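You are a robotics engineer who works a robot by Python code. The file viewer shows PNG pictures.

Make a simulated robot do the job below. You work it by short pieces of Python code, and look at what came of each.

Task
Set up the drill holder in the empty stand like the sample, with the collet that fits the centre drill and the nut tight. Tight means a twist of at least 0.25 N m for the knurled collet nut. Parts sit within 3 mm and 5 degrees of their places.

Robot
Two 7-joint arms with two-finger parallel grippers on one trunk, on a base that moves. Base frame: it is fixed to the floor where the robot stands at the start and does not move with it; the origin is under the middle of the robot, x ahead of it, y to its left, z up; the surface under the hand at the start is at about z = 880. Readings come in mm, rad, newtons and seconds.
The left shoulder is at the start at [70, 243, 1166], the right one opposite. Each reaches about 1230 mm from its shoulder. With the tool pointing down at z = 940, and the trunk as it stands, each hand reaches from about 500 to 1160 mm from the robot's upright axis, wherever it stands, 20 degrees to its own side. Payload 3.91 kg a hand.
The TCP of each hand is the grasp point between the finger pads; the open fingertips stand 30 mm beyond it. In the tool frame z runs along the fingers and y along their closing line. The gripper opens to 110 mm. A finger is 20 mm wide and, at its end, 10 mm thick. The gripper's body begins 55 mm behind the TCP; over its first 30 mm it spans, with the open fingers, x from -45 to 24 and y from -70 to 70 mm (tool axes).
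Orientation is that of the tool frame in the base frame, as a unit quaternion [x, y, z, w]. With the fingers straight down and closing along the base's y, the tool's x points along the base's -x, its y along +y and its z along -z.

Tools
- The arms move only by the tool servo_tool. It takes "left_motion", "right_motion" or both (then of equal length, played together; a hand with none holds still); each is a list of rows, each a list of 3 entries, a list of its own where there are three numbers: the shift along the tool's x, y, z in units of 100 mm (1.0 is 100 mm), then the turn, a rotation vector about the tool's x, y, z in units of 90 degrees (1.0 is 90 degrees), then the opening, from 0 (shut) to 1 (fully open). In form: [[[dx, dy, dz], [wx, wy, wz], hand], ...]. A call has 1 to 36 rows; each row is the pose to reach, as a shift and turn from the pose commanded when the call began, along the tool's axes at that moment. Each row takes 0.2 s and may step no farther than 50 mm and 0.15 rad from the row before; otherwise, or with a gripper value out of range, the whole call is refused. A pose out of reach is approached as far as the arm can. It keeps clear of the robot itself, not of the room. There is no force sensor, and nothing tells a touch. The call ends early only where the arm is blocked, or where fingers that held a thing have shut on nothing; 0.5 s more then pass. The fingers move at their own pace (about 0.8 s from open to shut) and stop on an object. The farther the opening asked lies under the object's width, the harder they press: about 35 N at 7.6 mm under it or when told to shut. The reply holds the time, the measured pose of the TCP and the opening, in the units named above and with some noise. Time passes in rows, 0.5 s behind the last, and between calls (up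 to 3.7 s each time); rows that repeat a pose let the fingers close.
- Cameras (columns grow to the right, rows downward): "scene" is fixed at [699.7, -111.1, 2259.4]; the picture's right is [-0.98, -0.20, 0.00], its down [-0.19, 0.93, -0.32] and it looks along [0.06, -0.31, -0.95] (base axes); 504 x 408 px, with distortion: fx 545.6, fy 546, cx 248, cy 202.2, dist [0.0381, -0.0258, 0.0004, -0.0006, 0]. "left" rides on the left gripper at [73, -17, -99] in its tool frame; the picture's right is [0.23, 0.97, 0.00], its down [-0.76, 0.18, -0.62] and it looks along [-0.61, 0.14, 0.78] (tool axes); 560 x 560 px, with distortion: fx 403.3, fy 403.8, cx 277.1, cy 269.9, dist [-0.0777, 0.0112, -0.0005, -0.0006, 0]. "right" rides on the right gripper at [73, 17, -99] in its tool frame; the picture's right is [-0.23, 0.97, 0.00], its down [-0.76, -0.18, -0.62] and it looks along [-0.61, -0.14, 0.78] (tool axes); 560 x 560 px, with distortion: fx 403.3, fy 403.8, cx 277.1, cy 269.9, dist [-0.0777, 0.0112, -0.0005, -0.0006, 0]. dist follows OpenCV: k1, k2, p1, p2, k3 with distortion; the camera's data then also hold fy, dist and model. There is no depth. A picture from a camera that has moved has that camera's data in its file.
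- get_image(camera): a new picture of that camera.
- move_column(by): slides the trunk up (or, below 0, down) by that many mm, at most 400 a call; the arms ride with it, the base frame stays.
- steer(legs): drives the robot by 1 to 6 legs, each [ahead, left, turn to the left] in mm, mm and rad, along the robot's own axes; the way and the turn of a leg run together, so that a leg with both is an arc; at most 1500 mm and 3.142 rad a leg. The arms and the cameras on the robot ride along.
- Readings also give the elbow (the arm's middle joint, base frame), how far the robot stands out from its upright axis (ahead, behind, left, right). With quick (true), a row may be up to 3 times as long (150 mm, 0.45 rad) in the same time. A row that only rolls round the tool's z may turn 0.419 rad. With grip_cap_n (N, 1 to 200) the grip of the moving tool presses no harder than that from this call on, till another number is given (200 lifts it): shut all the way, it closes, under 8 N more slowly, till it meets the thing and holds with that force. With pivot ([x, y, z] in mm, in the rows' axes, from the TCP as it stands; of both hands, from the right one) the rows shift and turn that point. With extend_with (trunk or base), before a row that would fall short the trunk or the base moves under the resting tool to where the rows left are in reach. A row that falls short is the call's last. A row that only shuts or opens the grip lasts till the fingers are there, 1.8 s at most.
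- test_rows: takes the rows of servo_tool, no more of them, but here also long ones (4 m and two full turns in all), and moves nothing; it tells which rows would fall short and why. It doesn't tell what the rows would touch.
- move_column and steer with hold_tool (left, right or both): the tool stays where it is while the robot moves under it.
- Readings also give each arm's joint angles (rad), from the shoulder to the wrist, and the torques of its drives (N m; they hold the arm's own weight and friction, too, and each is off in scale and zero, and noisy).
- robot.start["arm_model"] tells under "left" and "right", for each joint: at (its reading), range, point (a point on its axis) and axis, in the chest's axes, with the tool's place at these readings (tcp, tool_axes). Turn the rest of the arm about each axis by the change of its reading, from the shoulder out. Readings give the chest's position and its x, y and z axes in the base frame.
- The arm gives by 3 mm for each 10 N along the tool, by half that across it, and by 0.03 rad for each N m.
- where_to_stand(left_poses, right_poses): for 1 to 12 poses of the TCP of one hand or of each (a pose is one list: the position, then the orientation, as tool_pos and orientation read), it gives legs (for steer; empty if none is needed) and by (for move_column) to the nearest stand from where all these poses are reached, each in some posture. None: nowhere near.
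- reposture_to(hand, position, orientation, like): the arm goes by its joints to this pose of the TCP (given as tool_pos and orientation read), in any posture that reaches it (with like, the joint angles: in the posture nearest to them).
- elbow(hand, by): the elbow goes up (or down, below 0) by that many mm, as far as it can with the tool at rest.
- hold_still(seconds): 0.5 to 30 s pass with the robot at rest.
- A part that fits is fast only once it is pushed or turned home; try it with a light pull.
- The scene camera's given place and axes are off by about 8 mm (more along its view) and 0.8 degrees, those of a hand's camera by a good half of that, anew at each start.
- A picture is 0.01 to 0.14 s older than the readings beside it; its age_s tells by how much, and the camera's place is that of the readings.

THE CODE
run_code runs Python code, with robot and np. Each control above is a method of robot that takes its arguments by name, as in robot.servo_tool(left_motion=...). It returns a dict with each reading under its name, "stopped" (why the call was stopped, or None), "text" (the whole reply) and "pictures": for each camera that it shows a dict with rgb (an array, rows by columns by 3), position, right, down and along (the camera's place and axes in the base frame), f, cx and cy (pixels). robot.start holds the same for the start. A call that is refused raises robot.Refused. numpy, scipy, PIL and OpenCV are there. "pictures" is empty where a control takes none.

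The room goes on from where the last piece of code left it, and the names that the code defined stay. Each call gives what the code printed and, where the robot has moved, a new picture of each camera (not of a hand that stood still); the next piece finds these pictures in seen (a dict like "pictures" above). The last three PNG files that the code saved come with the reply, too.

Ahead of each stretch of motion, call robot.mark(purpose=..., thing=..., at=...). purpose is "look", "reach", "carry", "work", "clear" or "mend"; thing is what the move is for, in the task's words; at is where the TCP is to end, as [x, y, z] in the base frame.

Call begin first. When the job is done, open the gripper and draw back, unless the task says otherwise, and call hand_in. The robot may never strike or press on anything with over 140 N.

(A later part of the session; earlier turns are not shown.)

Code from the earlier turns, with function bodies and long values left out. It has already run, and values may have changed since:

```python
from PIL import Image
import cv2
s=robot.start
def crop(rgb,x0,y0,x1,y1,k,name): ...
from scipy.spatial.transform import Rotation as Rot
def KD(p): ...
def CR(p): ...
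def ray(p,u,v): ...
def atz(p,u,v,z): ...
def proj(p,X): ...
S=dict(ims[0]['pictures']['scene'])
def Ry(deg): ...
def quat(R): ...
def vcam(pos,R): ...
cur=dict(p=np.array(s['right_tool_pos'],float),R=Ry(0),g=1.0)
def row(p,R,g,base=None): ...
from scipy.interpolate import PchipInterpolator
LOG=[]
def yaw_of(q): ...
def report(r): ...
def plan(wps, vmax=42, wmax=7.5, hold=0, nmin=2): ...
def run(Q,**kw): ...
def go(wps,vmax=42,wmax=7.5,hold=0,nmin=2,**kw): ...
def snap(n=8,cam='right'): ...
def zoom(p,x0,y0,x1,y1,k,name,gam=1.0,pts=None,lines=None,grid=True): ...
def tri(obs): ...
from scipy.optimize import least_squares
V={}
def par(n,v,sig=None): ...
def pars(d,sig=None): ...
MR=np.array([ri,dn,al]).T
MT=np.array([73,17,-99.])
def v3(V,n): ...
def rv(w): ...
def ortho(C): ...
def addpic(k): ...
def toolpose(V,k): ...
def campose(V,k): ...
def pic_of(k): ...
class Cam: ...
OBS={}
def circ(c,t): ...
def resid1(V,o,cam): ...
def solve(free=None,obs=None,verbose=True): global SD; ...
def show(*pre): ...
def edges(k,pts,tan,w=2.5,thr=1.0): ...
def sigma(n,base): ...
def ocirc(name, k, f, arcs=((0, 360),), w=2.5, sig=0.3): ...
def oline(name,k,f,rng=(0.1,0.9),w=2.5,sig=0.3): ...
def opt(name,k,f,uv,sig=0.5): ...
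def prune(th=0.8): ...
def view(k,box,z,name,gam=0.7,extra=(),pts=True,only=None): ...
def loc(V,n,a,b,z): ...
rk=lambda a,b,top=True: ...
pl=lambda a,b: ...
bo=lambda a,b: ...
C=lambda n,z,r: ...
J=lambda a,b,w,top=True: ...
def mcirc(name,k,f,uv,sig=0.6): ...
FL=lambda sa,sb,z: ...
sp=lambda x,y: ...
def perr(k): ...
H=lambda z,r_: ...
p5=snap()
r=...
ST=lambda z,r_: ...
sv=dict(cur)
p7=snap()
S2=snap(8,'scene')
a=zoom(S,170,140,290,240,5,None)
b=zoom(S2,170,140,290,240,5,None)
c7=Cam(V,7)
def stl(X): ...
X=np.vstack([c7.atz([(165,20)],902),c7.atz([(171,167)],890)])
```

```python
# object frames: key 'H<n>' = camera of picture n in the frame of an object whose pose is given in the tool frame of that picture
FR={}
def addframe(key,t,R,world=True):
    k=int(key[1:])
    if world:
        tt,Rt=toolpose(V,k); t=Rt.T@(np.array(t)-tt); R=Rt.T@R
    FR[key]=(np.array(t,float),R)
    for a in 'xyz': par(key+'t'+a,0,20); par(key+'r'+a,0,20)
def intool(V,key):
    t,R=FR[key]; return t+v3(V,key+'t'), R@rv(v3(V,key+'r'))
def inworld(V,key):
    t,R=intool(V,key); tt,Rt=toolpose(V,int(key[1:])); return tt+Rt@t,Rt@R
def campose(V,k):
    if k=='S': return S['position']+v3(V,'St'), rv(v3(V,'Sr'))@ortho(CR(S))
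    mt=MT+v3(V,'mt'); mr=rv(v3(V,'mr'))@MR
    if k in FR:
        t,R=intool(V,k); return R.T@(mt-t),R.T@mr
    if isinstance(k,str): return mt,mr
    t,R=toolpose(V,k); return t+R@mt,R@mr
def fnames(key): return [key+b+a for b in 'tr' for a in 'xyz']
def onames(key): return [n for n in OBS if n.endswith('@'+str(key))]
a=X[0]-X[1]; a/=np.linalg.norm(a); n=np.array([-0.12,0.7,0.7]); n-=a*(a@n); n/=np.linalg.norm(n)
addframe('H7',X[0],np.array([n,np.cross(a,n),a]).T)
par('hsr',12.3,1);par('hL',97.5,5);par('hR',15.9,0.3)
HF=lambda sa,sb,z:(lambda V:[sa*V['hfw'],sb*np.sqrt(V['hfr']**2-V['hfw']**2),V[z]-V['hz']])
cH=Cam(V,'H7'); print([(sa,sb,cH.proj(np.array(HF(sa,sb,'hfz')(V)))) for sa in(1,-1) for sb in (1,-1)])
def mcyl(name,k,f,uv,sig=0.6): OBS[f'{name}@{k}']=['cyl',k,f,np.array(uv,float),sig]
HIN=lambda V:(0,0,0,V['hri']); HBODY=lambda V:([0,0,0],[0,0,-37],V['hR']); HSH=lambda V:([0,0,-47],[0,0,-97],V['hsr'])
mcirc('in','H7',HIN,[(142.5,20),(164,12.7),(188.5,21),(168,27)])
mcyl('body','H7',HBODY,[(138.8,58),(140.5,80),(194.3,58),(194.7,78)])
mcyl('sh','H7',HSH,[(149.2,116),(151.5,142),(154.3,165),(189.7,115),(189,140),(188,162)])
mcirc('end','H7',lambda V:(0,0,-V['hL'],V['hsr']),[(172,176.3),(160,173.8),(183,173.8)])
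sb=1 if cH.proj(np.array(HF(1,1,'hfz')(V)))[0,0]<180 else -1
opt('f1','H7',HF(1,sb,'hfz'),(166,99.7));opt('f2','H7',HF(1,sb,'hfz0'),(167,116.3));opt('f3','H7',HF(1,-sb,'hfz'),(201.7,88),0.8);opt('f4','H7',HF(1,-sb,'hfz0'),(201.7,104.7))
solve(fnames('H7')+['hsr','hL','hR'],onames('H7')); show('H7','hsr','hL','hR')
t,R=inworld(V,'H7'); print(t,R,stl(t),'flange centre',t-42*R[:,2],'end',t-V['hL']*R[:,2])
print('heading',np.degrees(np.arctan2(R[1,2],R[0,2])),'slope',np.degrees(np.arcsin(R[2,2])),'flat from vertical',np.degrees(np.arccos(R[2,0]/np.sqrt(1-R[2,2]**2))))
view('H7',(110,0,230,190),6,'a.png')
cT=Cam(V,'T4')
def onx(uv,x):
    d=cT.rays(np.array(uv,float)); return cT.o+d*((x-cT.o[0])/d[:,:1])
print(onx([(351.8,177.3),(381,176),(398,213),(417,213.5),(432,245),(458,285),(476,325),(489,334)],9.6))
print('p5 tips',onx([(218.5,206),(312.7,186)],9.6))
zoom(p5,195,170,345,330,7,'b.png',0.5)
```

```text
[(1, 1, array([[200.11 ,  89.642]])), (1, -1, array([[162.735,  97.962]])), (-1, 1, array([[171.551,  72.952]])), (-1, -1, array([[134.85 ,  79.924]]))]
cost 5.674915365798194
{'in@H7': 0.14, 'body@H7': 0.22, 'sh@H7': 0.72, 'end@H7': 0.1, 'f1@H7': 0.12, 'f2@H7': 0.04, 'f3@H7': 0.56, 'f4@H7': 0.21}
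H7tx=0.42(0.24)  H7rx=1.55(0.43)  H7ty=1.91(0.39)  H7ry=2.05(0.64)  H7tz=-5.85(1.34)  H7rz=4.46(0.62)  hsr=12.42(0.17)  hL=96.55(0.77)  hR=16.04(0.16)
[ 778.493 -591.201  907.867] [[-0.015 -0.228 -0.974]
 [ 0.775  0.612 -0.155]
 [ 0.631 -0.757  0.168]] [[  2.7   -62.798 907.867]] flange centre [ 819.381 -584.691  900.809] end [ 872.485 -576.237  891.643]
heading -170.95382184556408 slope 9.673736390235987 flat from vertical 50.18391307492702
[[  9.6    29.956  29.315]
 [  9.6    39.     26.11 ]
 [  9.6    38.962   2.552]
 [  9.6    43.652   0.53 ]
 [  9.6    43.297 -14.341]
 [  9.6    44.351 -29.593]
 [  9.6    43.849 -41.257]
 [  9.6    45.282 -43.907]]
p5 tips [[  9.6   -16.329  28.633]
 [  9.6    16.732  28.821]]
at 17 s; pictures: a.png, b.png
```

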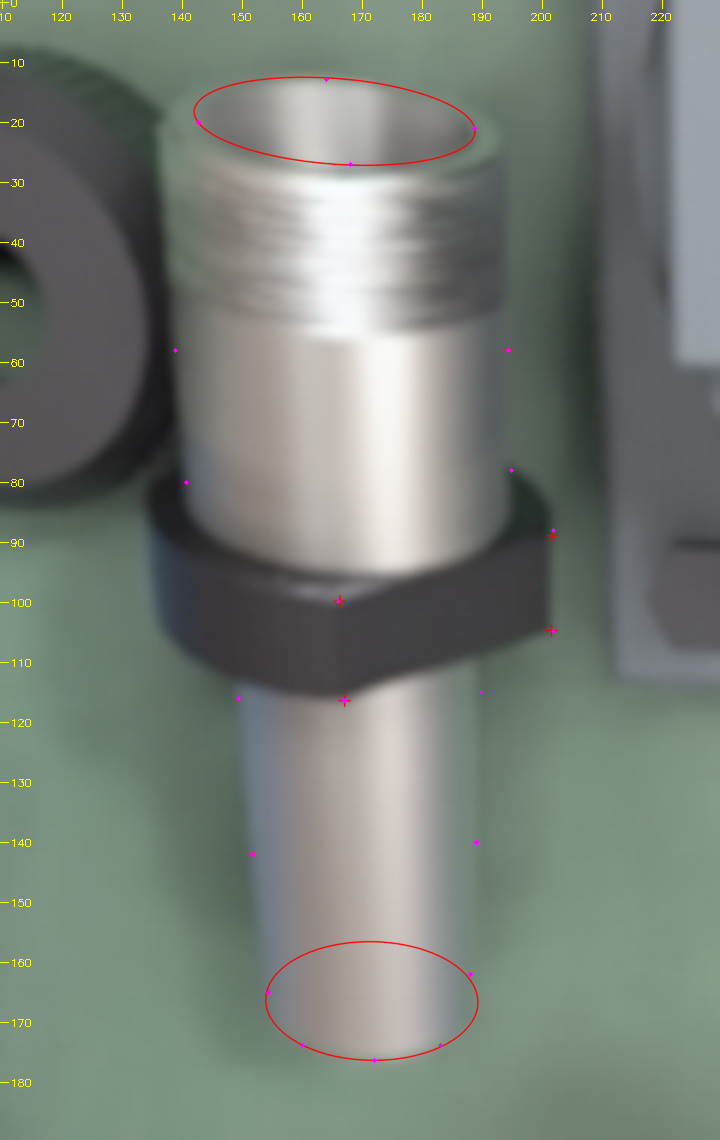

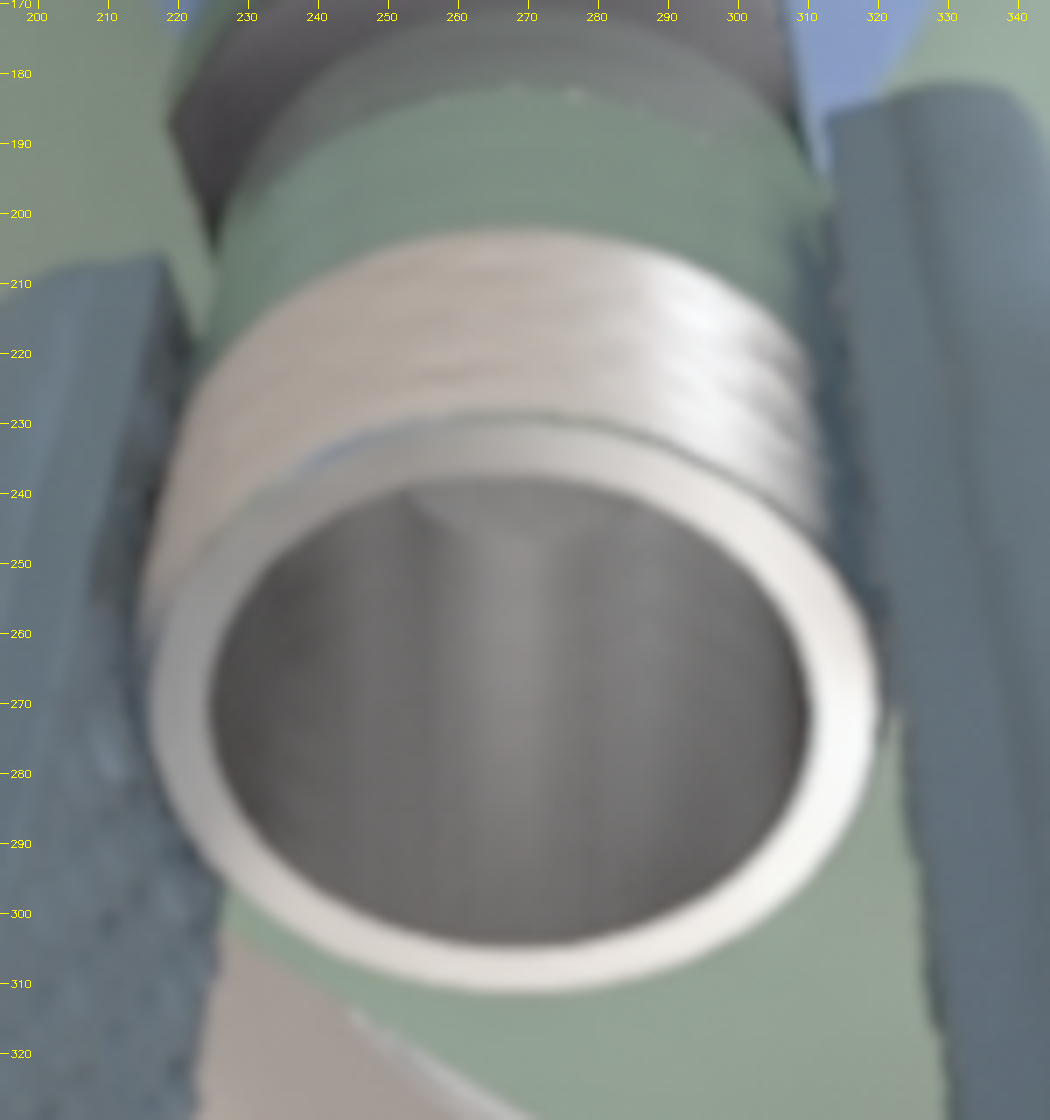

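```python
t7,R7=toolpose(V,7); print(t7,yaw_of(Rot.from_matrix(R7).as_quat()))
cur.clear(); cur.update(p=np.array([809.1,-519.2,1069.7]),R=rv([0.25,0.2,0])@Ry(30.6),g=0.0)
def plan(wps,vmax=42,wmax=7.5,hold=0,nmin=2,start=None,ramp=2.5):
    st=start or (cur['p'],cur['R'],cur['g']*110)
    Rs=st[1]; wps=[st]+[(p,Ry(R) if np.ndim(R)==0 else R,g) for p,R,g in wps]
    pts=np.array([list(p)+list(np.degrees(Rot.from_matrix(Rs.T@R).as_rotvec()))+[g] for p,R,g in wps],float)
    ln=lambda d,e:np.maximum(np.maximum(np.linalg.norm(d[:,:3],axis=1)/vmax,np.linalg.norm(d[:,3:6],axis=1)/wmax),e)
    u=np.r_[0,np.cumsum(ln(np.diff(pts,axis=0),1e-3))]; f=PchipInterpolator(u,pts)
    uu=np.linspace(0,u[-1],600); a=np.r_[0,np.cumsum(ln(np.diff(f(uu),axis=0),1e-7))]
    n=max(nmin,int(np.ceil(a[-1])))
    while True:
        w=np.minimum(1,np.minimum((np.arange(n)+1)/ramp,(n-np.arange(n))/ramp))
        if w.sum()>=a[-1]: break
        n+=1
    Q=f(np.interp(np.cumsum(w)/w.sum()*a[-1],a,uu)); Q[-1]=pts[-1]
    Q=[(q[:3],Rs@rv(q[3:6]),round(float(q[6]),3)) for q in Q]
    return Q+Q[-1:]*hold
def rows_of(Q): return [row(p,R,np.clip(g/110,0,1)) for p,R,g in Q]
def run(Q,**kw):
    assert len(Q)<=36,len(Q)
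    r=robot.servo_tool(right_motion=rows_of(Q),**kw)
    p,R,g=Q[-1]; cur.update(p=np.array(p),R=R,g=g/110)
    LOG.append((dict(cur),r)); report(r)
    if r['stopped']: print(r['text']); raise RuntimeError('stopped')
    return r
def grip(Q,g,n=1): return Q+[(Q[-1][0],Q[-1][1],g)]*n
def box(lo,hi,st=2.5):
    ax=[np.linspace(l,h,max(2,int((h-l)/st)+1)) for l,h in zip(lo,hi)]; return np.array(np.meshgrid(*ax)).reshape(3,-1).T
def hand(w):
    h=w/2; F=np.vstack([box((-10,h,1),(10,h+10,30),2),box((-10,h,-55),(10,h+15,1))])
    return {'fingers':np.vstack([F,F*[1,-1,1]]),'body':box((-45,-70,-85),(24,70,-55),5),'back':box((-60,-80,-250),(60,80,-85),10),'cam':box((45,-10,-135),(105,45,-75),10)}
def dcyl(X,c,r,z0,z1):
    a=np.hypot(X[:,0]-c[0],X[:,1]-c[1])-r; b=np.maximum(z0-X[:,2],X[:,2]-z1); return np.hypot(np.maximum(a,0),np.maximum(b,0))+np.minimum(np.maximum(a,b),0)
def dbox(X,c,ang,hl,hw,z1):
    t=np.radians(ang); d=X[:,:2]-c; q=np.c_[abs(d@[np.cos(t),np.sin(t)])-hl,abs(d@[-np.sin(t),np.cos(t)])-hw,X[:,2]-z1]; return np.linalg.norm(np.maximum(q,0),axis=1)+np.minimum(q.max(1),0)
th,Rh=inworld(V,'H7'); d_=th-42*Rh[:,2]-Cam(V,7).o; th=th+d_/abs(d_[2])*2.5
nutxy=np.array([V['n2x'],V['n2y']])
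def clear(p,R,w,nut=None,holder=True,lim=15):
    sc=np.array([V['stx'],V['sty']]); out={}
    for n,Pn in hand(w).items():
        X=p+Pn@R.T
        D=dict(table=X[:,2]-V['tz'],plate=dbox(X,sc,14,60,42,887),col=dcyl(X,sc,30.3,800,955),nut=dcyl(X,nutxy if nut is None else nut,21,800,900.5),rack=dbox(X,[V['rkx'],V['rky']],14,75.5,22,892),drill=dcyl(X,[869.6,-658],4.5,800,942),cup=dcyl(X,[916.4,-491.7],30,800,907),sample=dcyl(X,[722,-820],32,800,1035))
        if holder:
            Y=(X-th)@Rh; D.update(hbody=dcyl(Y,[0,0],16,-37,0),hfl=dcyl(Y,[0,0],21,-47.4,-37),hsh=dcyl(Y,[0,0],12.5,-97,-47))
        out.update({n+'-'+k:round(float(v.min()),1) for k,v in D.items() if v.min()<lim})
    return out
A0=loc(V,'st',59,-106,914); A1=loc(V,'st',6,-105,914); print(A0,A1)
print(clear(A0,Ry(14),0),clear(A1,Ry(14),0),clear((A0+A1)/2,Ry(14),0))
def pickpose(pitch,lean,along=19,depth=12):
    a=Rh[:,2]; y=np.cross(a,[0,0,1.]); y/=np.linalg.norm(y); z=np.cross(a,y)
    R=np.array([a,y,z]).T@rv([-lean,0,0])@rv([0,-pitch,0]); g=th-along*a
    return g-R[:,2]*(29.5-depth),R
def placepose(p,R,dz,th_=None,Rh_=None):
    th_=th if th_ is None else th_; Rh_=Rh if Rh_ is None else Rh_
    Rg=rv([0,0,V['sta']+90]); tg=np.array([V['stx'],V['sty'],V['stz']+47.4+dz]); M=Rg@Rh_.T
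    return tg+M@(p-th_),M@R
for pitch,lean in [(20,0),(20,5),(20,10),(25,8),(15,5),(30,10)]:
    p,R=pickpose(pitch,lean); print(pitch,lean,p,R[:,2],clear(p,R,40,loc(V,'st',-25,-104,0)))
    p2_,R2_=placepose(p,R,0); print('   ',p2_,R2_[:,2],clear(p2_,R2_,50,loc(V,'st',-25,-104,0),False))
    print('   ',robot.test_rows(right_motion=[row(A0,Ry(14),0),row(p,R,0),row(p+[20,0,150],R,0),row(*placepose(p,R,80),0),row(p2_,R2_,0)])['text'])
```

```text
[ 809.124 -519.232 1069.194] [ 0.359  0.315 30.591]
[ 843.607 -619.421  914.   ] [ 791.953 -631.335  914.   ]
{'fingers-table': 7.2, 'fingers-nut': 6.8, 'fingers-rack': 12.4, 'fingers-hfl': 7.2, 'fingers-hsh': 14.2} {'fingers-table': 7.2, 'fingers-nut': -15.8, 'fingers-hbody': 11.3, 'body-col': 14.8} {'fingers-table': 7.2, 'fingers-nut': -16.5, 'fingers-hbody': 11.6, 'fingers-hfl': 6.6}
20 0 [ 794.664 -589.182  919.391] [ 0.177  0.028 -0.984] {'fingers-table': 11.3, 'fingers-plate': 1.1, 'fingers-col': -1.2, 'fingers-nut': 14.8, 'fingers-hbody': 4.0, 'fingers-hfl': 4.4, 'body-col': 14.2}
    [ 770.301 -517.659  981.046] [-0.554 -0.759 -0.342] {'fingers-col': 6.4}
    right hand would fall short: row 4, 5 (row 4: the arm would meet the other arm; short by 15.0 mm and 0.279 rad; another posture of the arm reaches the last pose; with extend_with the robot looks for a place from which the rows are in reach)
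20 5 [ 794.879 -590.599  919.329] [ 0.165  0.109 -0.98 ] {'fingers-table': 8.8, 'fingers-plate': 3.0, 'fingers-col': 2.5, 'fingers-nut': 13.9, 'fingers-hbody': 4.0, 'fingers-hfl': 4.4}
    [ 771.422 -518.554  981.046] [-0.618 -0.708 -0.342] {'fingers-col': 6.4}
    right hand would fall short: row 4, 5 (row 4: the arm would meet the other arm; short by 12.0 mm and 0.209 rad; another posture of the arm reaches the last pose; with extend_with the robot looks for a place from which the rows are in reach)
20 10 [ 795.072 -592.009  919.144] [ 0.154  0.19  -0.97 ] {'fingers-table': 6.4, 'fingers-plate': 4.7, 'fingers-col': 4.1, 'fingers-nut': 13.0, 'fingers-hbody': 4.0, 'fingers-hfl': 4.4}
    [ 772.461 -519.544  981.046] [-0.677 -0.651 -0.342] {'fingers-col': 6.4}
    right hand would fall short: row 4, 5 (row 4: the arm would meet the other arm; short by 7.0 mm and 0.14 rad; another posture of the arm reaches the last pose; with extend_with the robot looks for a place from which the rows are in reach)
25 8 [ 793.515 -591.6    918.9  ] [ 0.243  0.166 -0.956] {'fingers-table': 6.7, 'fingers-plate': 3.4, 'fingers-col': 2.7, 'fingers-nut': 12.7, 'fingers-hbody': 4.0, 'fingers-hfl': 3.7}
    [ 771.649 -519.557  982.456] [-0.631 -0.651 -0.423] {'fingers-col': 5.7}
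    right hand would fall short: row 4, 5 (row 4: the arm would meet the other arm; short by 7.0 mm and 0.14 rad; another posture of the arm reaches the last pose; with extend_with the robot looks for a place from which the rows are in reach)
15 5 [ 796.379 -590.401  919.535] [ 0.079  0.098 -0.992] {'fingers-table': 9.5, 'fingers-plate': 3.7, 'fingers-col': 3.3, 'fingers-nut': 14.3, 'fingers-hbody': 4.0, 'fingers-hfl': 5.2}
    [ 771.724 -518.208  979.59 ] [-0.635 -0.728 -0.259] {'fingers-col': 7.2}
    right hand would fall short: row 4, 5 (row 4: the arm would meet the other arm; short by 31.0 mm and 0.576 rad; another posture of the arm reaches the last pose; with extend_with the robot looks for a place from which the rows are in reach)
30 10 [ 792.134 -592.25   918.358] [ 0.322  0.203 -0.925] {'fingers-table': 5.3, 'fingers-plate': 3.7, 'fingers-col': 2.6, 'fingers-nut': 10.4, 'fingers-hbody': 4.0, 'fingers-hfl': 3.1, 'body-col': 14.1}
    [ 771.531 -520.438  983.811] [-0.624 -0.6   -0.5  ] {'fingers-col': 5.2}
    right hand would fall short: row 5 (row 5: the arm would meet the other arm; short by 79.0 mm and 0.035 rad; another posture of the arm reaches the last pose; with extend_with the robot looks for a place from which the rows are in reach)
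at 17 s; pictures: scene
```

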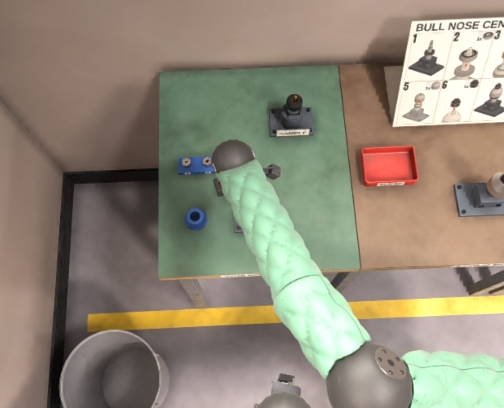

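```python
p,R=pickpose(20,10)
seq=[row(A0,Ry(14),0),row(p,R,0),row(p+[20,0,150],R,0),row(*placepose(p,R,80),0),row(*placepose(p,R,0),0)]
for dl in [(0,50,-100),(0,60,-200),(0,120,-150),(0,150,0),(0,200,-200)]:
    lr=[[[-dl[0]/100,dl[1]/100,-dl[2]/100],[0,0,0],1.0]]*len(seq)
    print(dl,robot.test_rows(right_motion=seq,left_motion=lr)['text'])
AM=s['arm_model']['right']
def fk(q):
    R=np.eye(3);t=np.zeros(3);pts=[]
    for i in range(7):
        ax=np.array(AM['axis'][i]);pt=np.array(AM['point'][i]); pts.append(R@pt+t)
        Ri=cv2.Rodrigues(ax/np.linalg.norm(ax)*(q[i]-AM['at'][i]))[0]; t=R@(pt-Ri@pt)+t; R=R@Ri
    Cc=np.array(r['chest axes']).T; c=np.array(r['chest position'])
    return Cc@(R@np.array(AM['tcp'])+t)+c, Cc@R@np.array(AM['tool_axes']).T, np.array(pts)@Cc.T+c
print(fk(r['right_joint angles'])[:2])
def ik(p,R,q0,j3):
    def F(q):
        a,b,_=fk(q); return np.r_[(a-p)/100,Rot.from_matrix(b@R.T).as_rotvec(),q[2]-j3]
    x=least_squares(F,q0); return x.x,x.cost,fk(x.x)[2][3]
for j3 in (1.2,1.5,1.8,2.1,2.4):
    print('pick',ik(p,R,r['right_joint angles'],j3))
    print('   place',ik(*placepose(p,R,0),r['right_joint angles'],j3))
    print('   above',ik(*placepose(p,R,70),r['right_joint angles'],j3))
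```

```text
(0, 50, -100) every row is in reach
(0, 60, -200) every row is in reach
(0, 120, -150) every row is in reach
(0, 150, 0) every row is in reach
(0, 200, -200) every row is in reach
(array([ 799.218, -517.68 , 1079.576]), array([[-0.86 , -0.51 ,  0.003],
       [-0.51 ,  0.86 , -0.001],
       [-0.002, -0.002, -1.   ]]))
pick (array([ 1.2  , -0.176,  1.2  ,  1.544,  2.186,  1.969,  1.859]), np.float64(1.1228652685761567e-21), array([ 578.342, -180.089,  981.88 ]))
   place (array([ 1.203, -0.433,  1.2  ,  1.372,  0.725,  1.572,  1.433]), np.float64(7.6575674239344865e-22), array([547.858, -44.87 , 994.833]))
   above (array([ 1.283, -0.442,  1.2  ,  1.395,  0.662,  1.57 ,  1.371]), np.float64(1.1645420311245307e-22), array([ 558.302,  -40.395, 1033.995]))
pick (array([ 1.428, -0.226,  1.5  ,  1.544,  1.915,  1.75 ,  1.74 ]), np.float64(1.5733641319076295e-20), array([ 601.945, -155.239, 1090.608]))
   place (array([ 1.386, -0.47 ,  1.5  ,  1.372,  0.508,  1.467,  1.581]), np.float64(5.08732104876633e-29), array([ 562.445,  -28.314, 1074.626]))
   above (array([ 1.468, -0.479,  1.5  ,  1.395,  0.448,  1.473,  1.527]), np.float64(2.1493116897055426e-29), array([ 566.296,  -23.702, 1115.737]))
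pick (array([ 1.658, -0.208,  1.8  ,  1.544,  1.678,  1.514,  1.686]), np.float64(7.103820688589829e-31), array([ 607.186, -163.736, 1202.375]))
   place (array([ 1.571, -0.457,  1.8  ,  1.372,  0.279,  1.398,  1.748]), np.float64(4.212970169386246e-27), array([ 573.012,  -33.935, 1155.392]))
   above (array([ 1.656, -0.466,  1.8  ,  1.395,  0.223,  1.413,  1.699]), np.float64(7.811084887217858e-19), array([ 570.131,  -29.363, 1198.077]))
pick (array([ 1.881, -0.12 ,  2.1  ,  1.544,  1.432,  1.259,  1.69 ]), np.float64(3.9908310169667335e-24), array([ 592.816, -206.865, 1311.237]))
   place (array([ 1.747, -0.393,  2.1  ,  1.372,  0.028,  1.369,  1.937]), np.float64(7.898707716389489e-29), array([ 579.152,  -62.637, 1235.496]))
   above (array([ 1.836, -0.401,  2.1  ,  1.395, -0.022,  1.394,  1.89 ]), np.float64(2.0978091861666774e-32), array([ 569.538,  -58.335, 1279.525]))
pick (array([2.084, 0.045, 2.4  , 1.544, 1.12 , 0.988, 1.781]), np.float64(2.5864947750510715e-25), array([ 555.305, -289.082, 1405.524]))
   place (array([ 1.904, -0.273,  2.4  ,  1.372, -0.248,  1.392,  2.144]), np.float64(3.419292096004453e-25), array([ 579.563, -118.089, 1310.669]))
   above (array([ 1.995, -0.28 ,  2.4  ,  1.395, -0.29 ,  1.427,  2.098]), np.float64(6.291030531108693e-29), array([ 563.524, -114.562, 1355.806]))
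at 17 s; pictures: scene
```

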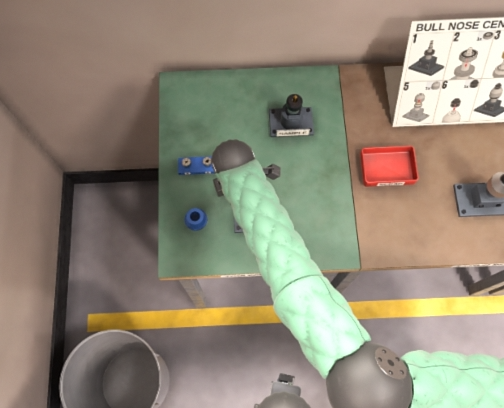

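```python
robot.mark(purpose='mend',thing='collet nut (nudge it clear of the fallen drill holder)',at=A1.round().tolist())
Q=plan([(A0+[-3,10,85],16,0),(A0+[0,0,45],14,0),(A0,14,0)],vmax=35)
for p_,R_,g_ in Q: 
    c=clear(p_,R_,g_,lim=7)
    if c: print(p_,c)
n=len(Q); u=(np.arange(n)+1)/n; u=u*u*(3-2*u)
r=run(Q,left_motion=[[[0,1.5*x,0.6*x],[0,0,0],1.0] for x in u.tolist()])
p8=snap(); addpic(8); perr(8)
r=go([(A1,14,0)],vmax=12)
p9=snap(); addpic(9); perr(9)
print(r['left_tool_pos'],r['left_elbow'],r['right_elbow'])
zoom(p8,0,0,560,420,2,'a.png',0.8)
```

```text
[ 843.607 -619.421  927.081] {'fingers-nut': 6.8}
[ 843.607 -619.421  914.   ] {'fingers-nut': 6.8}
t 19.4 stopped None pos [841.5, -620.1, 914.5] cmd [ 843.607 -619.421  914.   ] rpy [-0.072  0.355 14.008] w 0.0
  q [1.941, -0.044, 2.243, 1.377, 1.016, 1.056, 1.841] tau [57.04, -5.81, -16.29, -8.6, -0.04, 0.04, -0.51]
pic 8 [ 767.9 -619.3 1013. ] [0. 0. 0.]
8 actual-cmd [-1.179  0.823 -0.318] [-0.195  0.241 -0.097] reading-cmd [-2.107 -0.679  0.5  ]
t 21.3 stopped None pos [790.2, -631.0, 914.9] cmd [ 791.953 -631.335  914.   ] rpy [ 0.028  0.227 14.009] w 0.0
  q [1.986, -0.042, 2.25, 1.503, 1.03, 1.004, 1.742] tau [54.63, -5.63, -16.66, -8.84, 0.02, 0.12, -0.45]
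pic 9 [ 717.5 -632.1 1012.4] [0. 0. 0.]
9 actual-cmd [ 0.172  0.104 -0.844] [-0.191  0.184  0.026] reading-cmd [-1.753  0.335  0.9  ]
[636.2, 77.4, 1176.5] [495.1, 554.7, 1284.7] [574.8, -246.1, 1363.7]
at 21 s; pictures: scene, right, left, a.png
```

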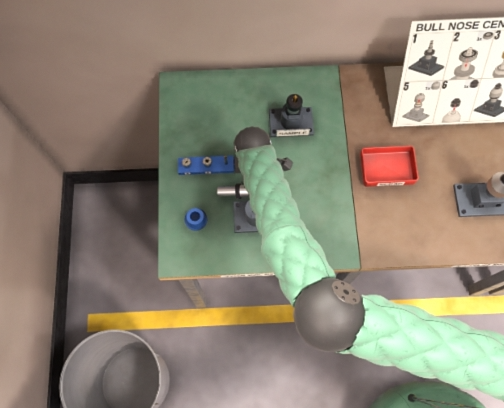

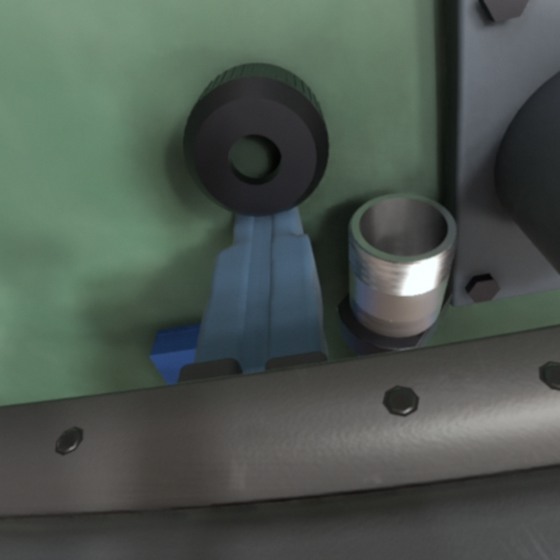

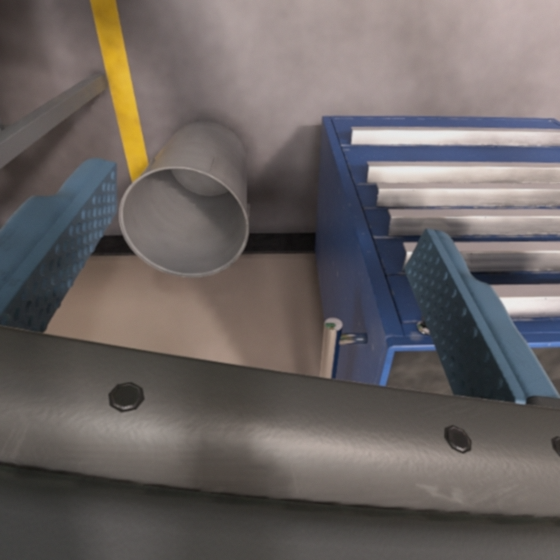

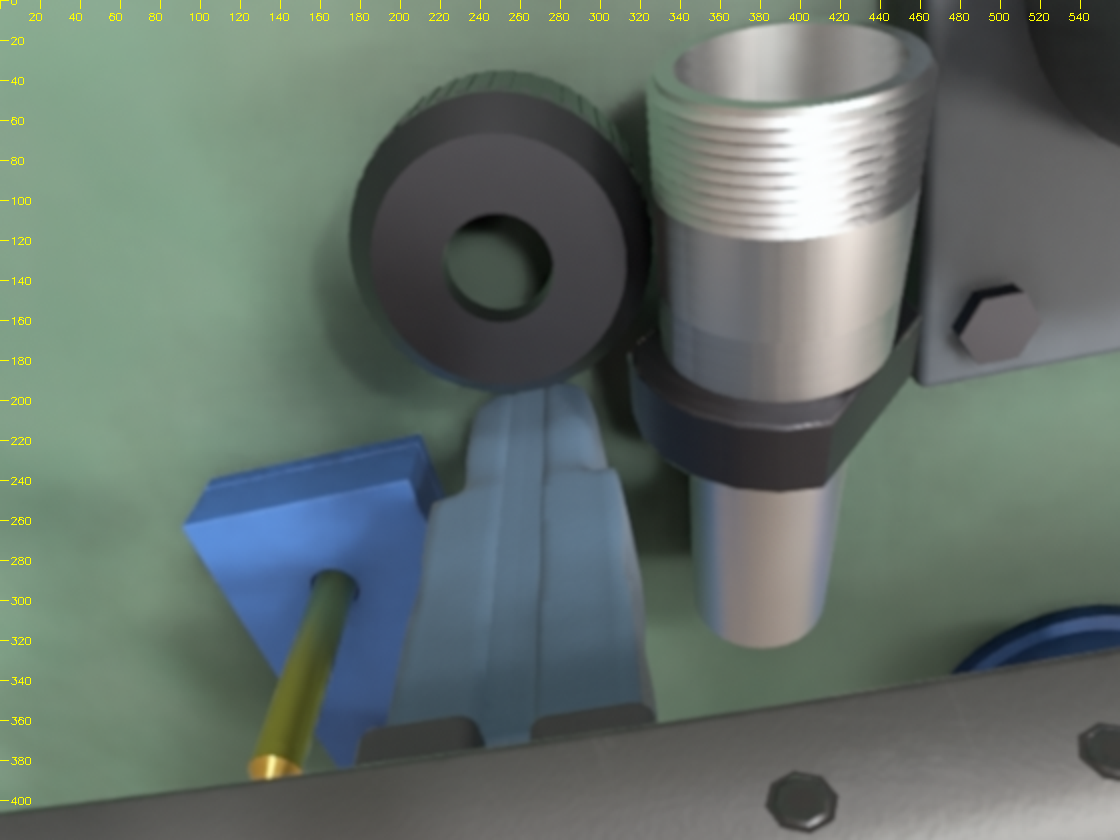

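```python
zoom(p8,305,0,530,330,4,'a.png',0.6)
zoom(p9,325,180,510,365,6,'b.png',0.6)
zoom(p8,80,205,230,395,6,'c.png',0.7)
```

```text
at 21 s; pictures: a.png, b.png, c.png
```

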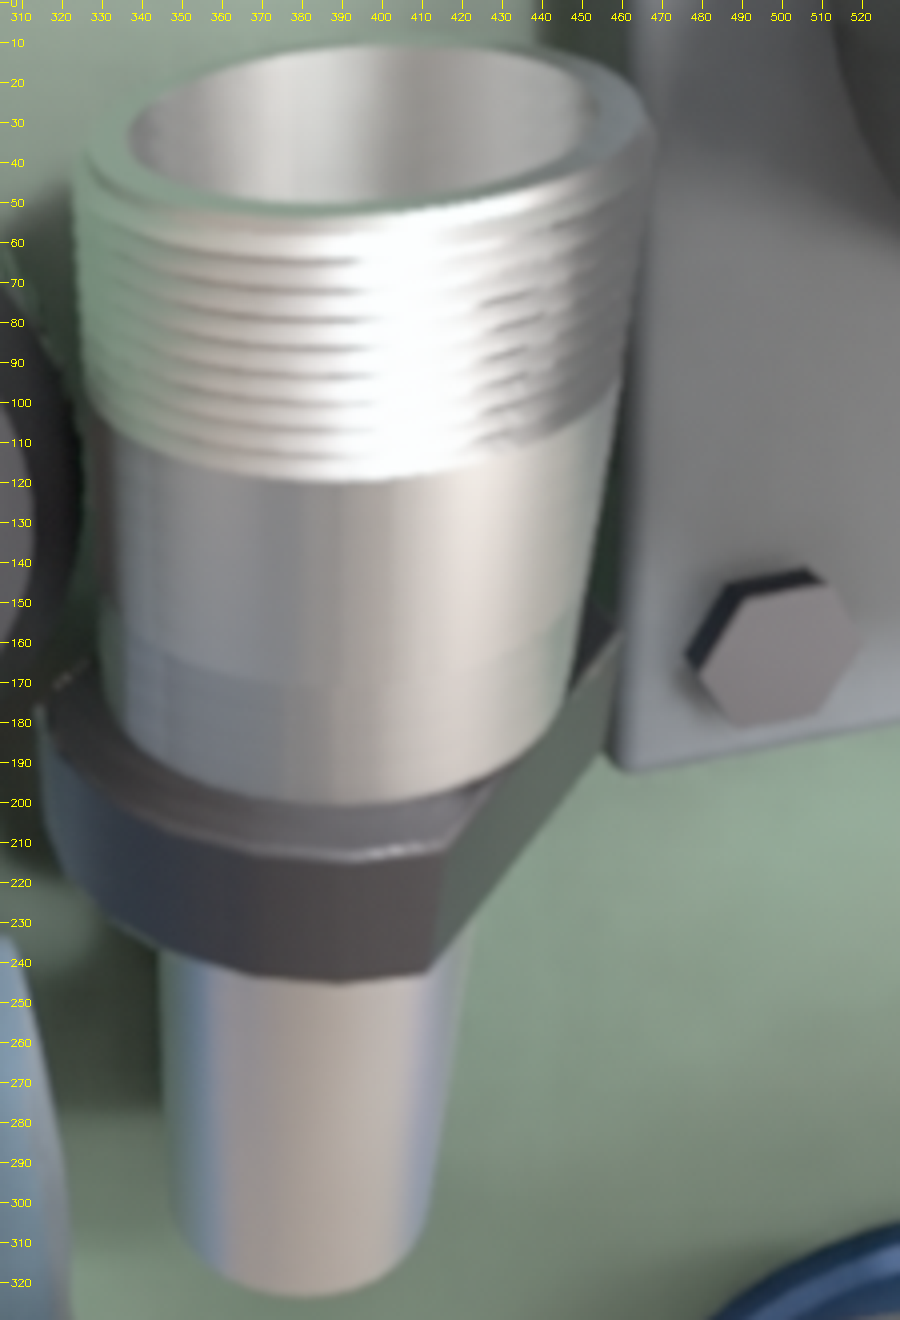

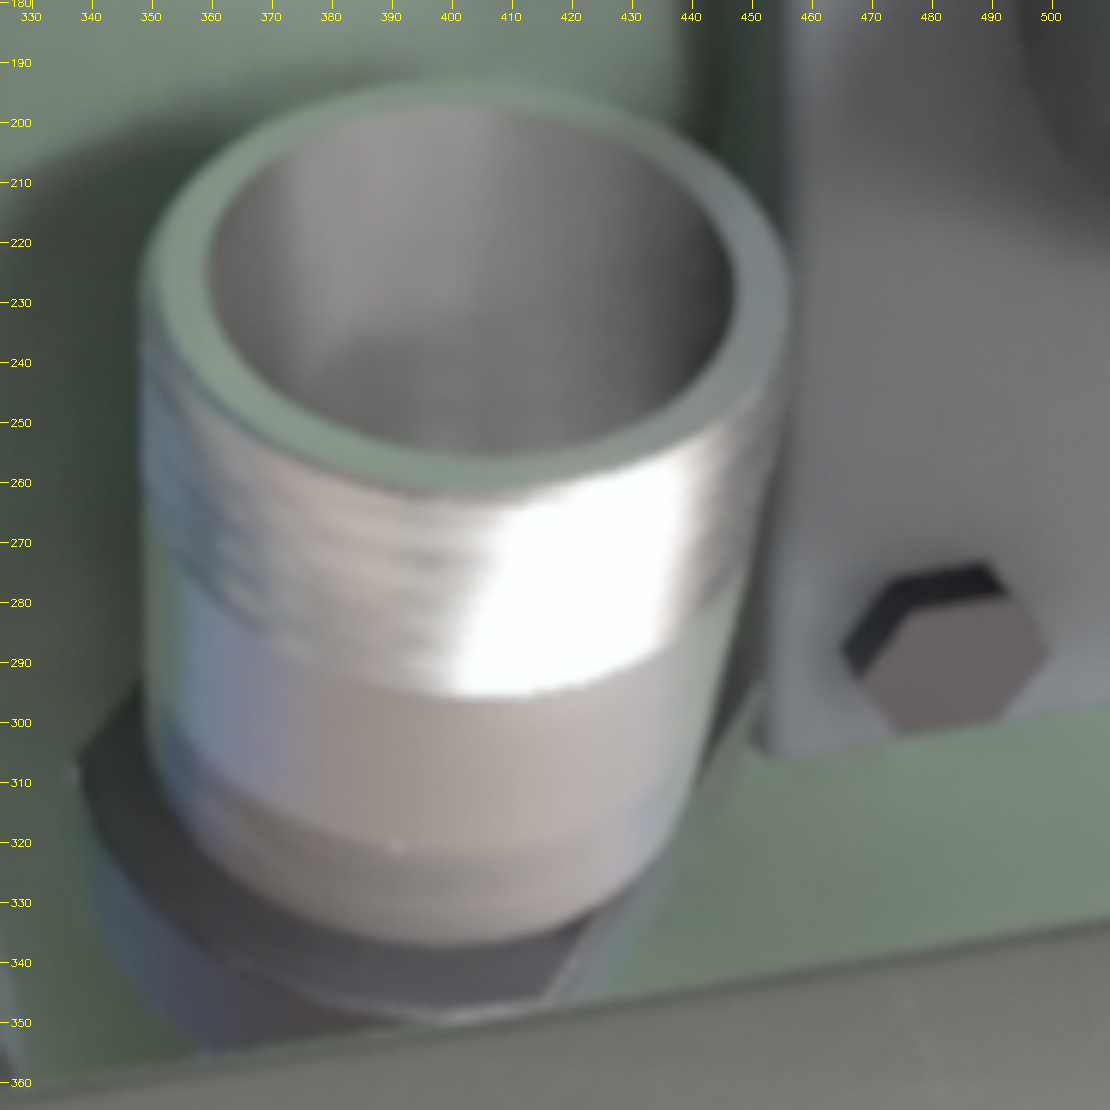

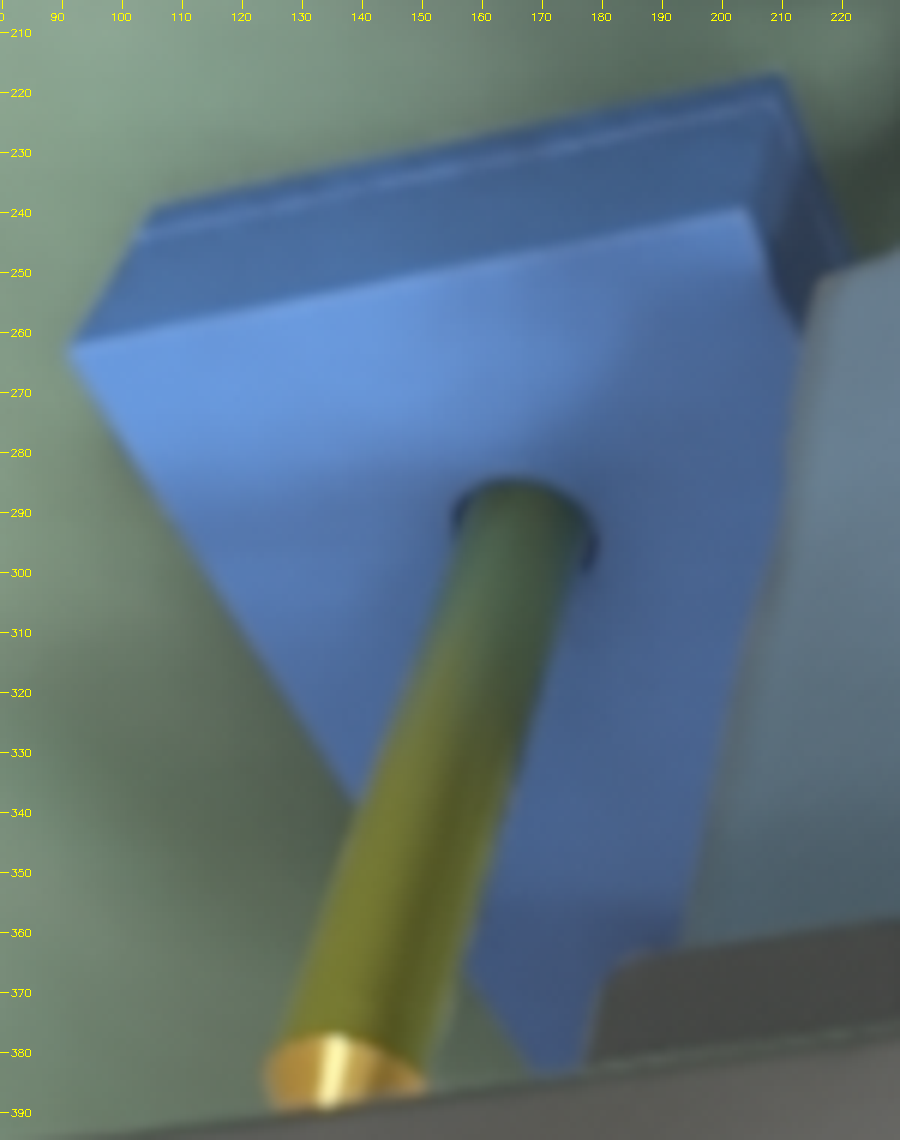

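```python
# world-fixed object frames shared by several pictures: keys like 'L7'
WF={}
def addworld(letter,t,R):
    WF[letter]=(np.array(t,float),R)
    for a in 'xyz': par(letter+'_t'+a,0,20); par(letter+'_r'+a,0,20)
def wpose(V,l):
    t,R=WF[l]; return t+v3(V,l+'_t'),R@rv(v3(V,l+'_r'))
_campose=campose
def campose(V,k):
    if isinstance(k,str) and k[0] in WF:
        o,Rc=_campose(V,int(k[1:])); t,R=wpose(V,k[0]); return R.T@(o-t),R.T@Rc
    return _campose(V,k)
addworld('L',th,Rh)
for n in onames('H7'):
    o=OBS.pop(n); o[1]='L7'; OBS[n.replace('H7','L7')]=o
OBS['sh@L7'][4]=1.2
for n in fnames('H7')+fnames('p6'): del V[n]
opt('rkA',8,rk(-1,1),(204.3,239));opt('rkB',8,rk(-1,-1),(90.8,262.5));opt('rkAb',8,rk(-1,1,0),(210.3,216.5));opt('rkBb',8,rk(-1,-1,0),(105,239))
opt('boBL',8,bo(1,-1),(499.3,163.3));opt('boBL',9,bo(1,-1),(484,290.6));opt('plBL',8,pl(1,-1),(461,193),1);opt('plBL',9,pl(1,-1),(453.5,306.3),1)
mcirc('in','L8',HIN,[(336.3,34),(385,50),(400,11),(453,27)]);mcirc('in','L9',HIN,[(359,225),(402,197),(447.3,228),(405,255.7)])
mcyl('body','L8',HBODY,[(329,160),(458,105),(450.5,155)]);mcyl('body','L9',HBODY,[(348.3,270),(348.6,290),(448,281),(443.3,302)])
mcyl('sh','L8',HSH,[(344.3,245),(345.3,275),(347.5,297),(422,238),(416.8,270),(412.3,300)])
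mcirc('end','L8',lambda V:(0,0,-V['hL'],V['hsr']),[(381,323.7),(360,319),(401,319)])
mcirc('root','L8',lambda V:(0,0,V['hfz']-V['hz'],V['hR']),[(390,200.5),(350,192),(430,192.5)]);mcirc('root','L9',lambda V:(0,0,V['hfz']-V['hz'],V['hR']),[(399,337),(370,330.5),(424,331.5)])
opt('f1','L8',HF(1,-1,'hfz'),(415.5,212.5));opt('f2','L8',HF(1,-1,'hfz0'),(411.3,242.7));opt('f3','L8',HF(1,1,'hfz'),(459.5,156),1);opt('f4','L8',HF(1,1,'hfz0'),(455,187),0.8);opt('f5','L8',HF(-1,-1,'hfz'),(313.3,177),1)
opt('f1','L9',HF(1,-1,'hfz'),(416,347.5),0.8);opt('f5','L9',HF(-1,-1,'hfz'),(336.8,307),0.8)
pars(dict(n3x=762,n3y=-641))
mcirc('n3hole',9,C('n3','ntz','nth'),[(229,160),(281,159),(254,134),(256,185)],1)
# finger gap: visual = reading + offset
par('go',0.5,0.4)
for n in onames('T2'):
    sx=1 if n[2]=='n' else -1; sy=1 if n[1]=='R' else -1; OBS[n][2]=lambda V,sx=sx,sy=sy:[sx*V['fw'],sy*(55.0+V['go']),V['fz']]
for n in onames('T4'):
    sx=1 if n[2]=='n' else -1; sy=1 if n[1]=='R' else -1; OBS[n][2]=lambda V,sx=sx,sy=sy:[sx*V['fw'],sy*(29.4+V['go']),V['fz']]
del V['fy'],V['fy4']
pars(dict(dbx=870,dby=-659,dr=4))
mcyl('drill',8,lambda V:([V['dbx'],V['dby'],V['rkz']],v3(V,'dt'),V['dr']),[(154.3,300),(146.5,320),(139,339),(125.5,376),(176,301),(170,320),(163.7,341),(151.8,380)])
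mcyl('drill',3,lambda V:([V['dbx'],V['dby'],V['rkz']],v3(V,'dt'),V['dr']),[(90,168.5),(77,183.5),(99.5,178),(85,195)])
mcyl('drill',7,lambda V:([V['dbx'],V['dby'],V['rkz']],v3(V,'dt'),V['dr']),[(46,130.5),(28,144),(55,139.5),(33,157)])
import time; t0=time.time()
solve(verbose=False)
ocirc('n3top',9,C('n3','ntz','ntr'),[(-80,80)],w=3);ocirc('n3bot',9,C('n3','tz','ntR'),[(-50,50)],w=3)
ocirc('n2top',8,C('n2','ntz','ntr'),[(-110,110)],w=3);ocirc('n2bot',8,C('n2','tz','ntR'),[(-40,40)],w=3)
ocirc('in','L8',HIN,w=2);ocirc('in','L9',HIN,w=2)
prune(1.0);solve(verbose=False); print(time.time()-t0)
show('m','f','go','tz','st','nt','n3','h','d','L_')
for k in (7,8,9): perr(k)
th,Rh=wpose(V,'L'); print(th,Rh,'end',th-V['hL']*Rh[:,2]); nutxy=np.array([V['n3x'],V['n3y']])
for pitch,lean,dp in [(20,10,12),(20,10,13),(20,12,13),(22,12,12)]:
    p,R=pickpose(pitch,lean,19,dp); print(pitch,lean,p,clear(p,R,41))
```

```text
43.52347707748413
mtx=0.38(0.42)  mrx=0.14(0.08)  mty=2.95(0.28)  mry=0.25(0.10)  mtz=3.07(1.06)  mrz=0.14(0.08)  fs=1.00(0.00)  fw=9.74(0.09)  fz=29.75(0.92)  tz=879.46(1.19)  dtx=868.80(0.72)  dty=-658.64(0.50)  dtz=943.17(1.29)  stx=759.51(0.42)  sty=-531.02(0.33)  sta=14.05(0.13)  stl=59.40(0.24)  stw=41.04(0.19)  stpz=890.21(1.21)  stbl=49.06(0.16)  stbw=31.01(0.13)  stbz=894.46(1.17)  stz=948.80(1.15)  str=12.85(0.10)  stR=30.21(0.11)  ntx=805.33(0.49)  nty=-618.01(0.35)  ntz=902.56(1.16)  nth=7.27(0.06)  ntr=17.08(0.07)  ntR=21.07(0.11)  ntz2=897.08(1.17)  stR0=29.84(0.17)  hx=915.28(0.61)  hy=-492.20(0.42)  hz=980.81(1.14)  hri=12.74(0.06)  hro=15.20(0.10)  hfz=944.36(1.16)  hfz0=933.45(1.17)  hfr=20.97(0.10)  hfw=15.74(0.09)  ha=158.91(0.37)  stz1=947.14(1.16)  hbz=954.23(1.51)  hbr=8.74(0.32)  hsr=12.66(0.09)  hL=97.36(0.41)  hR=16.20(0.07)  L_tx=-1.05(0.44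)  L_rx=0.13(0.20)  L_ty=0.03(0.32)  L_ry=-0.02(0.15)  L_tz=2.02(1.15)  L_rz=-0.76(0.29)  n3x=761.22(0.49)  n3y=-635.23(0.37)  go=1.09(0.20)  dbx=868.80(0.78)  dby=-658.22(0.51)  dr=3.88(0.06)
7 actual-cmd [47.641 14.109  5.37 ] [ 0.229  0.369 16.462] reading-cmd [47.6 14.   6.6]
8 actual-cmd [-0.837  0.323 -0.961] [-0.217  0.225 -0.051] reading-cmd [-2.107 -0.679  0.5  ]
9 actual-cmd [-0.178  0.48  -1.021] [-0.217  0.24  -0.057] reading-cmd [-1.753  0.335  0.9  ]
[ 778.21  -591.602  907.386] [[-0.012 -0.231 -0.973]
 [ 0.767  0.622 -0.157]
 [ 0.641 -0.748  0.17 ]] end [ 872.936 -576.34   890.88 ]
20 10 [ 794.038 -591.944  921.14 ] {'fingers-table': 5.6, 'fingers-plate': 6.8, 'fingers-col': 3.5, 'fingers-nut': 11.5, 'fingers-hbody': 4.5, 'fingers-hfl': 4.5}
20 10 [ 794.19  -591.755  920.17 ] {'fingers-table': 4.7, 'fingers-plate': 5.9, 'fingers-col': 3.5, 'fingers-nut': 11.5, 'fingers-hbody': 4.5, 'fingers-hfl': 4.3}
20 12 [ 794.257 -592.282  920.068] {'fingers-table': 3.7, 'fingers-plate': 6.6, 'fingers-col': 4.1, 'fingers-nut': 11.1, 'fingers-hbody': 4.5, 'fingers-hfl': 4.3}
22 12 [ 793.512 -592.554  920.918] {'fingers-table': 4.5, 'fingers-plate': 7.4, 'fingers-col': 3.9, 'fingers-nut': 10.9, 'fingers-hbody': 4.5, 'fingers-hfl': 4.2}
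at 21 s; pictures: none, as the robot has not moved
```

```python
pk,Rk=pickpose(20,11,19,13); off=np.array([-0.8,0.3,-0.4])
pre=pk-38*Rk[:,2]-off
Rm=Ry(14)@rv(0.4*np.degrees(Rot.from_matrix(Ry(14).T@Rk).as_rotvec()))
Q=plan([(A1+[3,0,18],14,0),(A1+[3,6,46],Rm,30),(pre,Rk,42)],vmax=22,wmax=5,hold=1)
for p_,R_,g_ in Q: print(p_,g_,clear(p_,R_,g_,lim=6))
robot.mark(purpose='mend',thing='drill holder (pick it up from the table)',at=pk.round().tolist())
r=run(Q)
p10=snap(); addpic(10); perr(10)
ocirc('in','L10',HIN,w=4)
view('L10',(100,0,520,330),3,'a.png',extra=[(0,0,-V['hL'],V['hsr'])])
```

```text
[ 793.572 -631.335  921.088] 0.0 {'fingers-nut': 1.3}
[ 794.953 -631.22   935.519] 0.913 {'fingers-nut': 5.7}
[ 794.953 -628.636  953.06 ] 17.794 {}
[ 794.893 -624.078  959.998] 31.719 {}
[ 793.248 -615.417  959.653] 38.502 {}
[ 790.779 -605.716  958.414] 41.572 {}
[ 789.33  -600.137  957.27 ] 42.0 {}
[ 789.33  -600.137  957.27 ] 42.0 {}
t 23.3 stopped None pos [789.5, -600.6, 956.9] cmd [ 789.33  -600.137  957.27 ] rpy [10.732 -9.61   5.333] w 41.5
  q [2.08, -0.026, 2.269, 1.574, 1.197, 1.124, 1.742] tau [51.7, -7.84, -15.95, -8.97, 0.16, 0.33, -0.46]
pic 10 [ 701.8 -610.  1042.6] [0. 0. 0.]
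10 actual-cmd [ 0.657  0.197 -1.508] [-0.215  0.251 -0.087] reading-cmd [ 0.17  -0.463 -0.37 ]
at 23 s; pictures: scene, right, a.png
```

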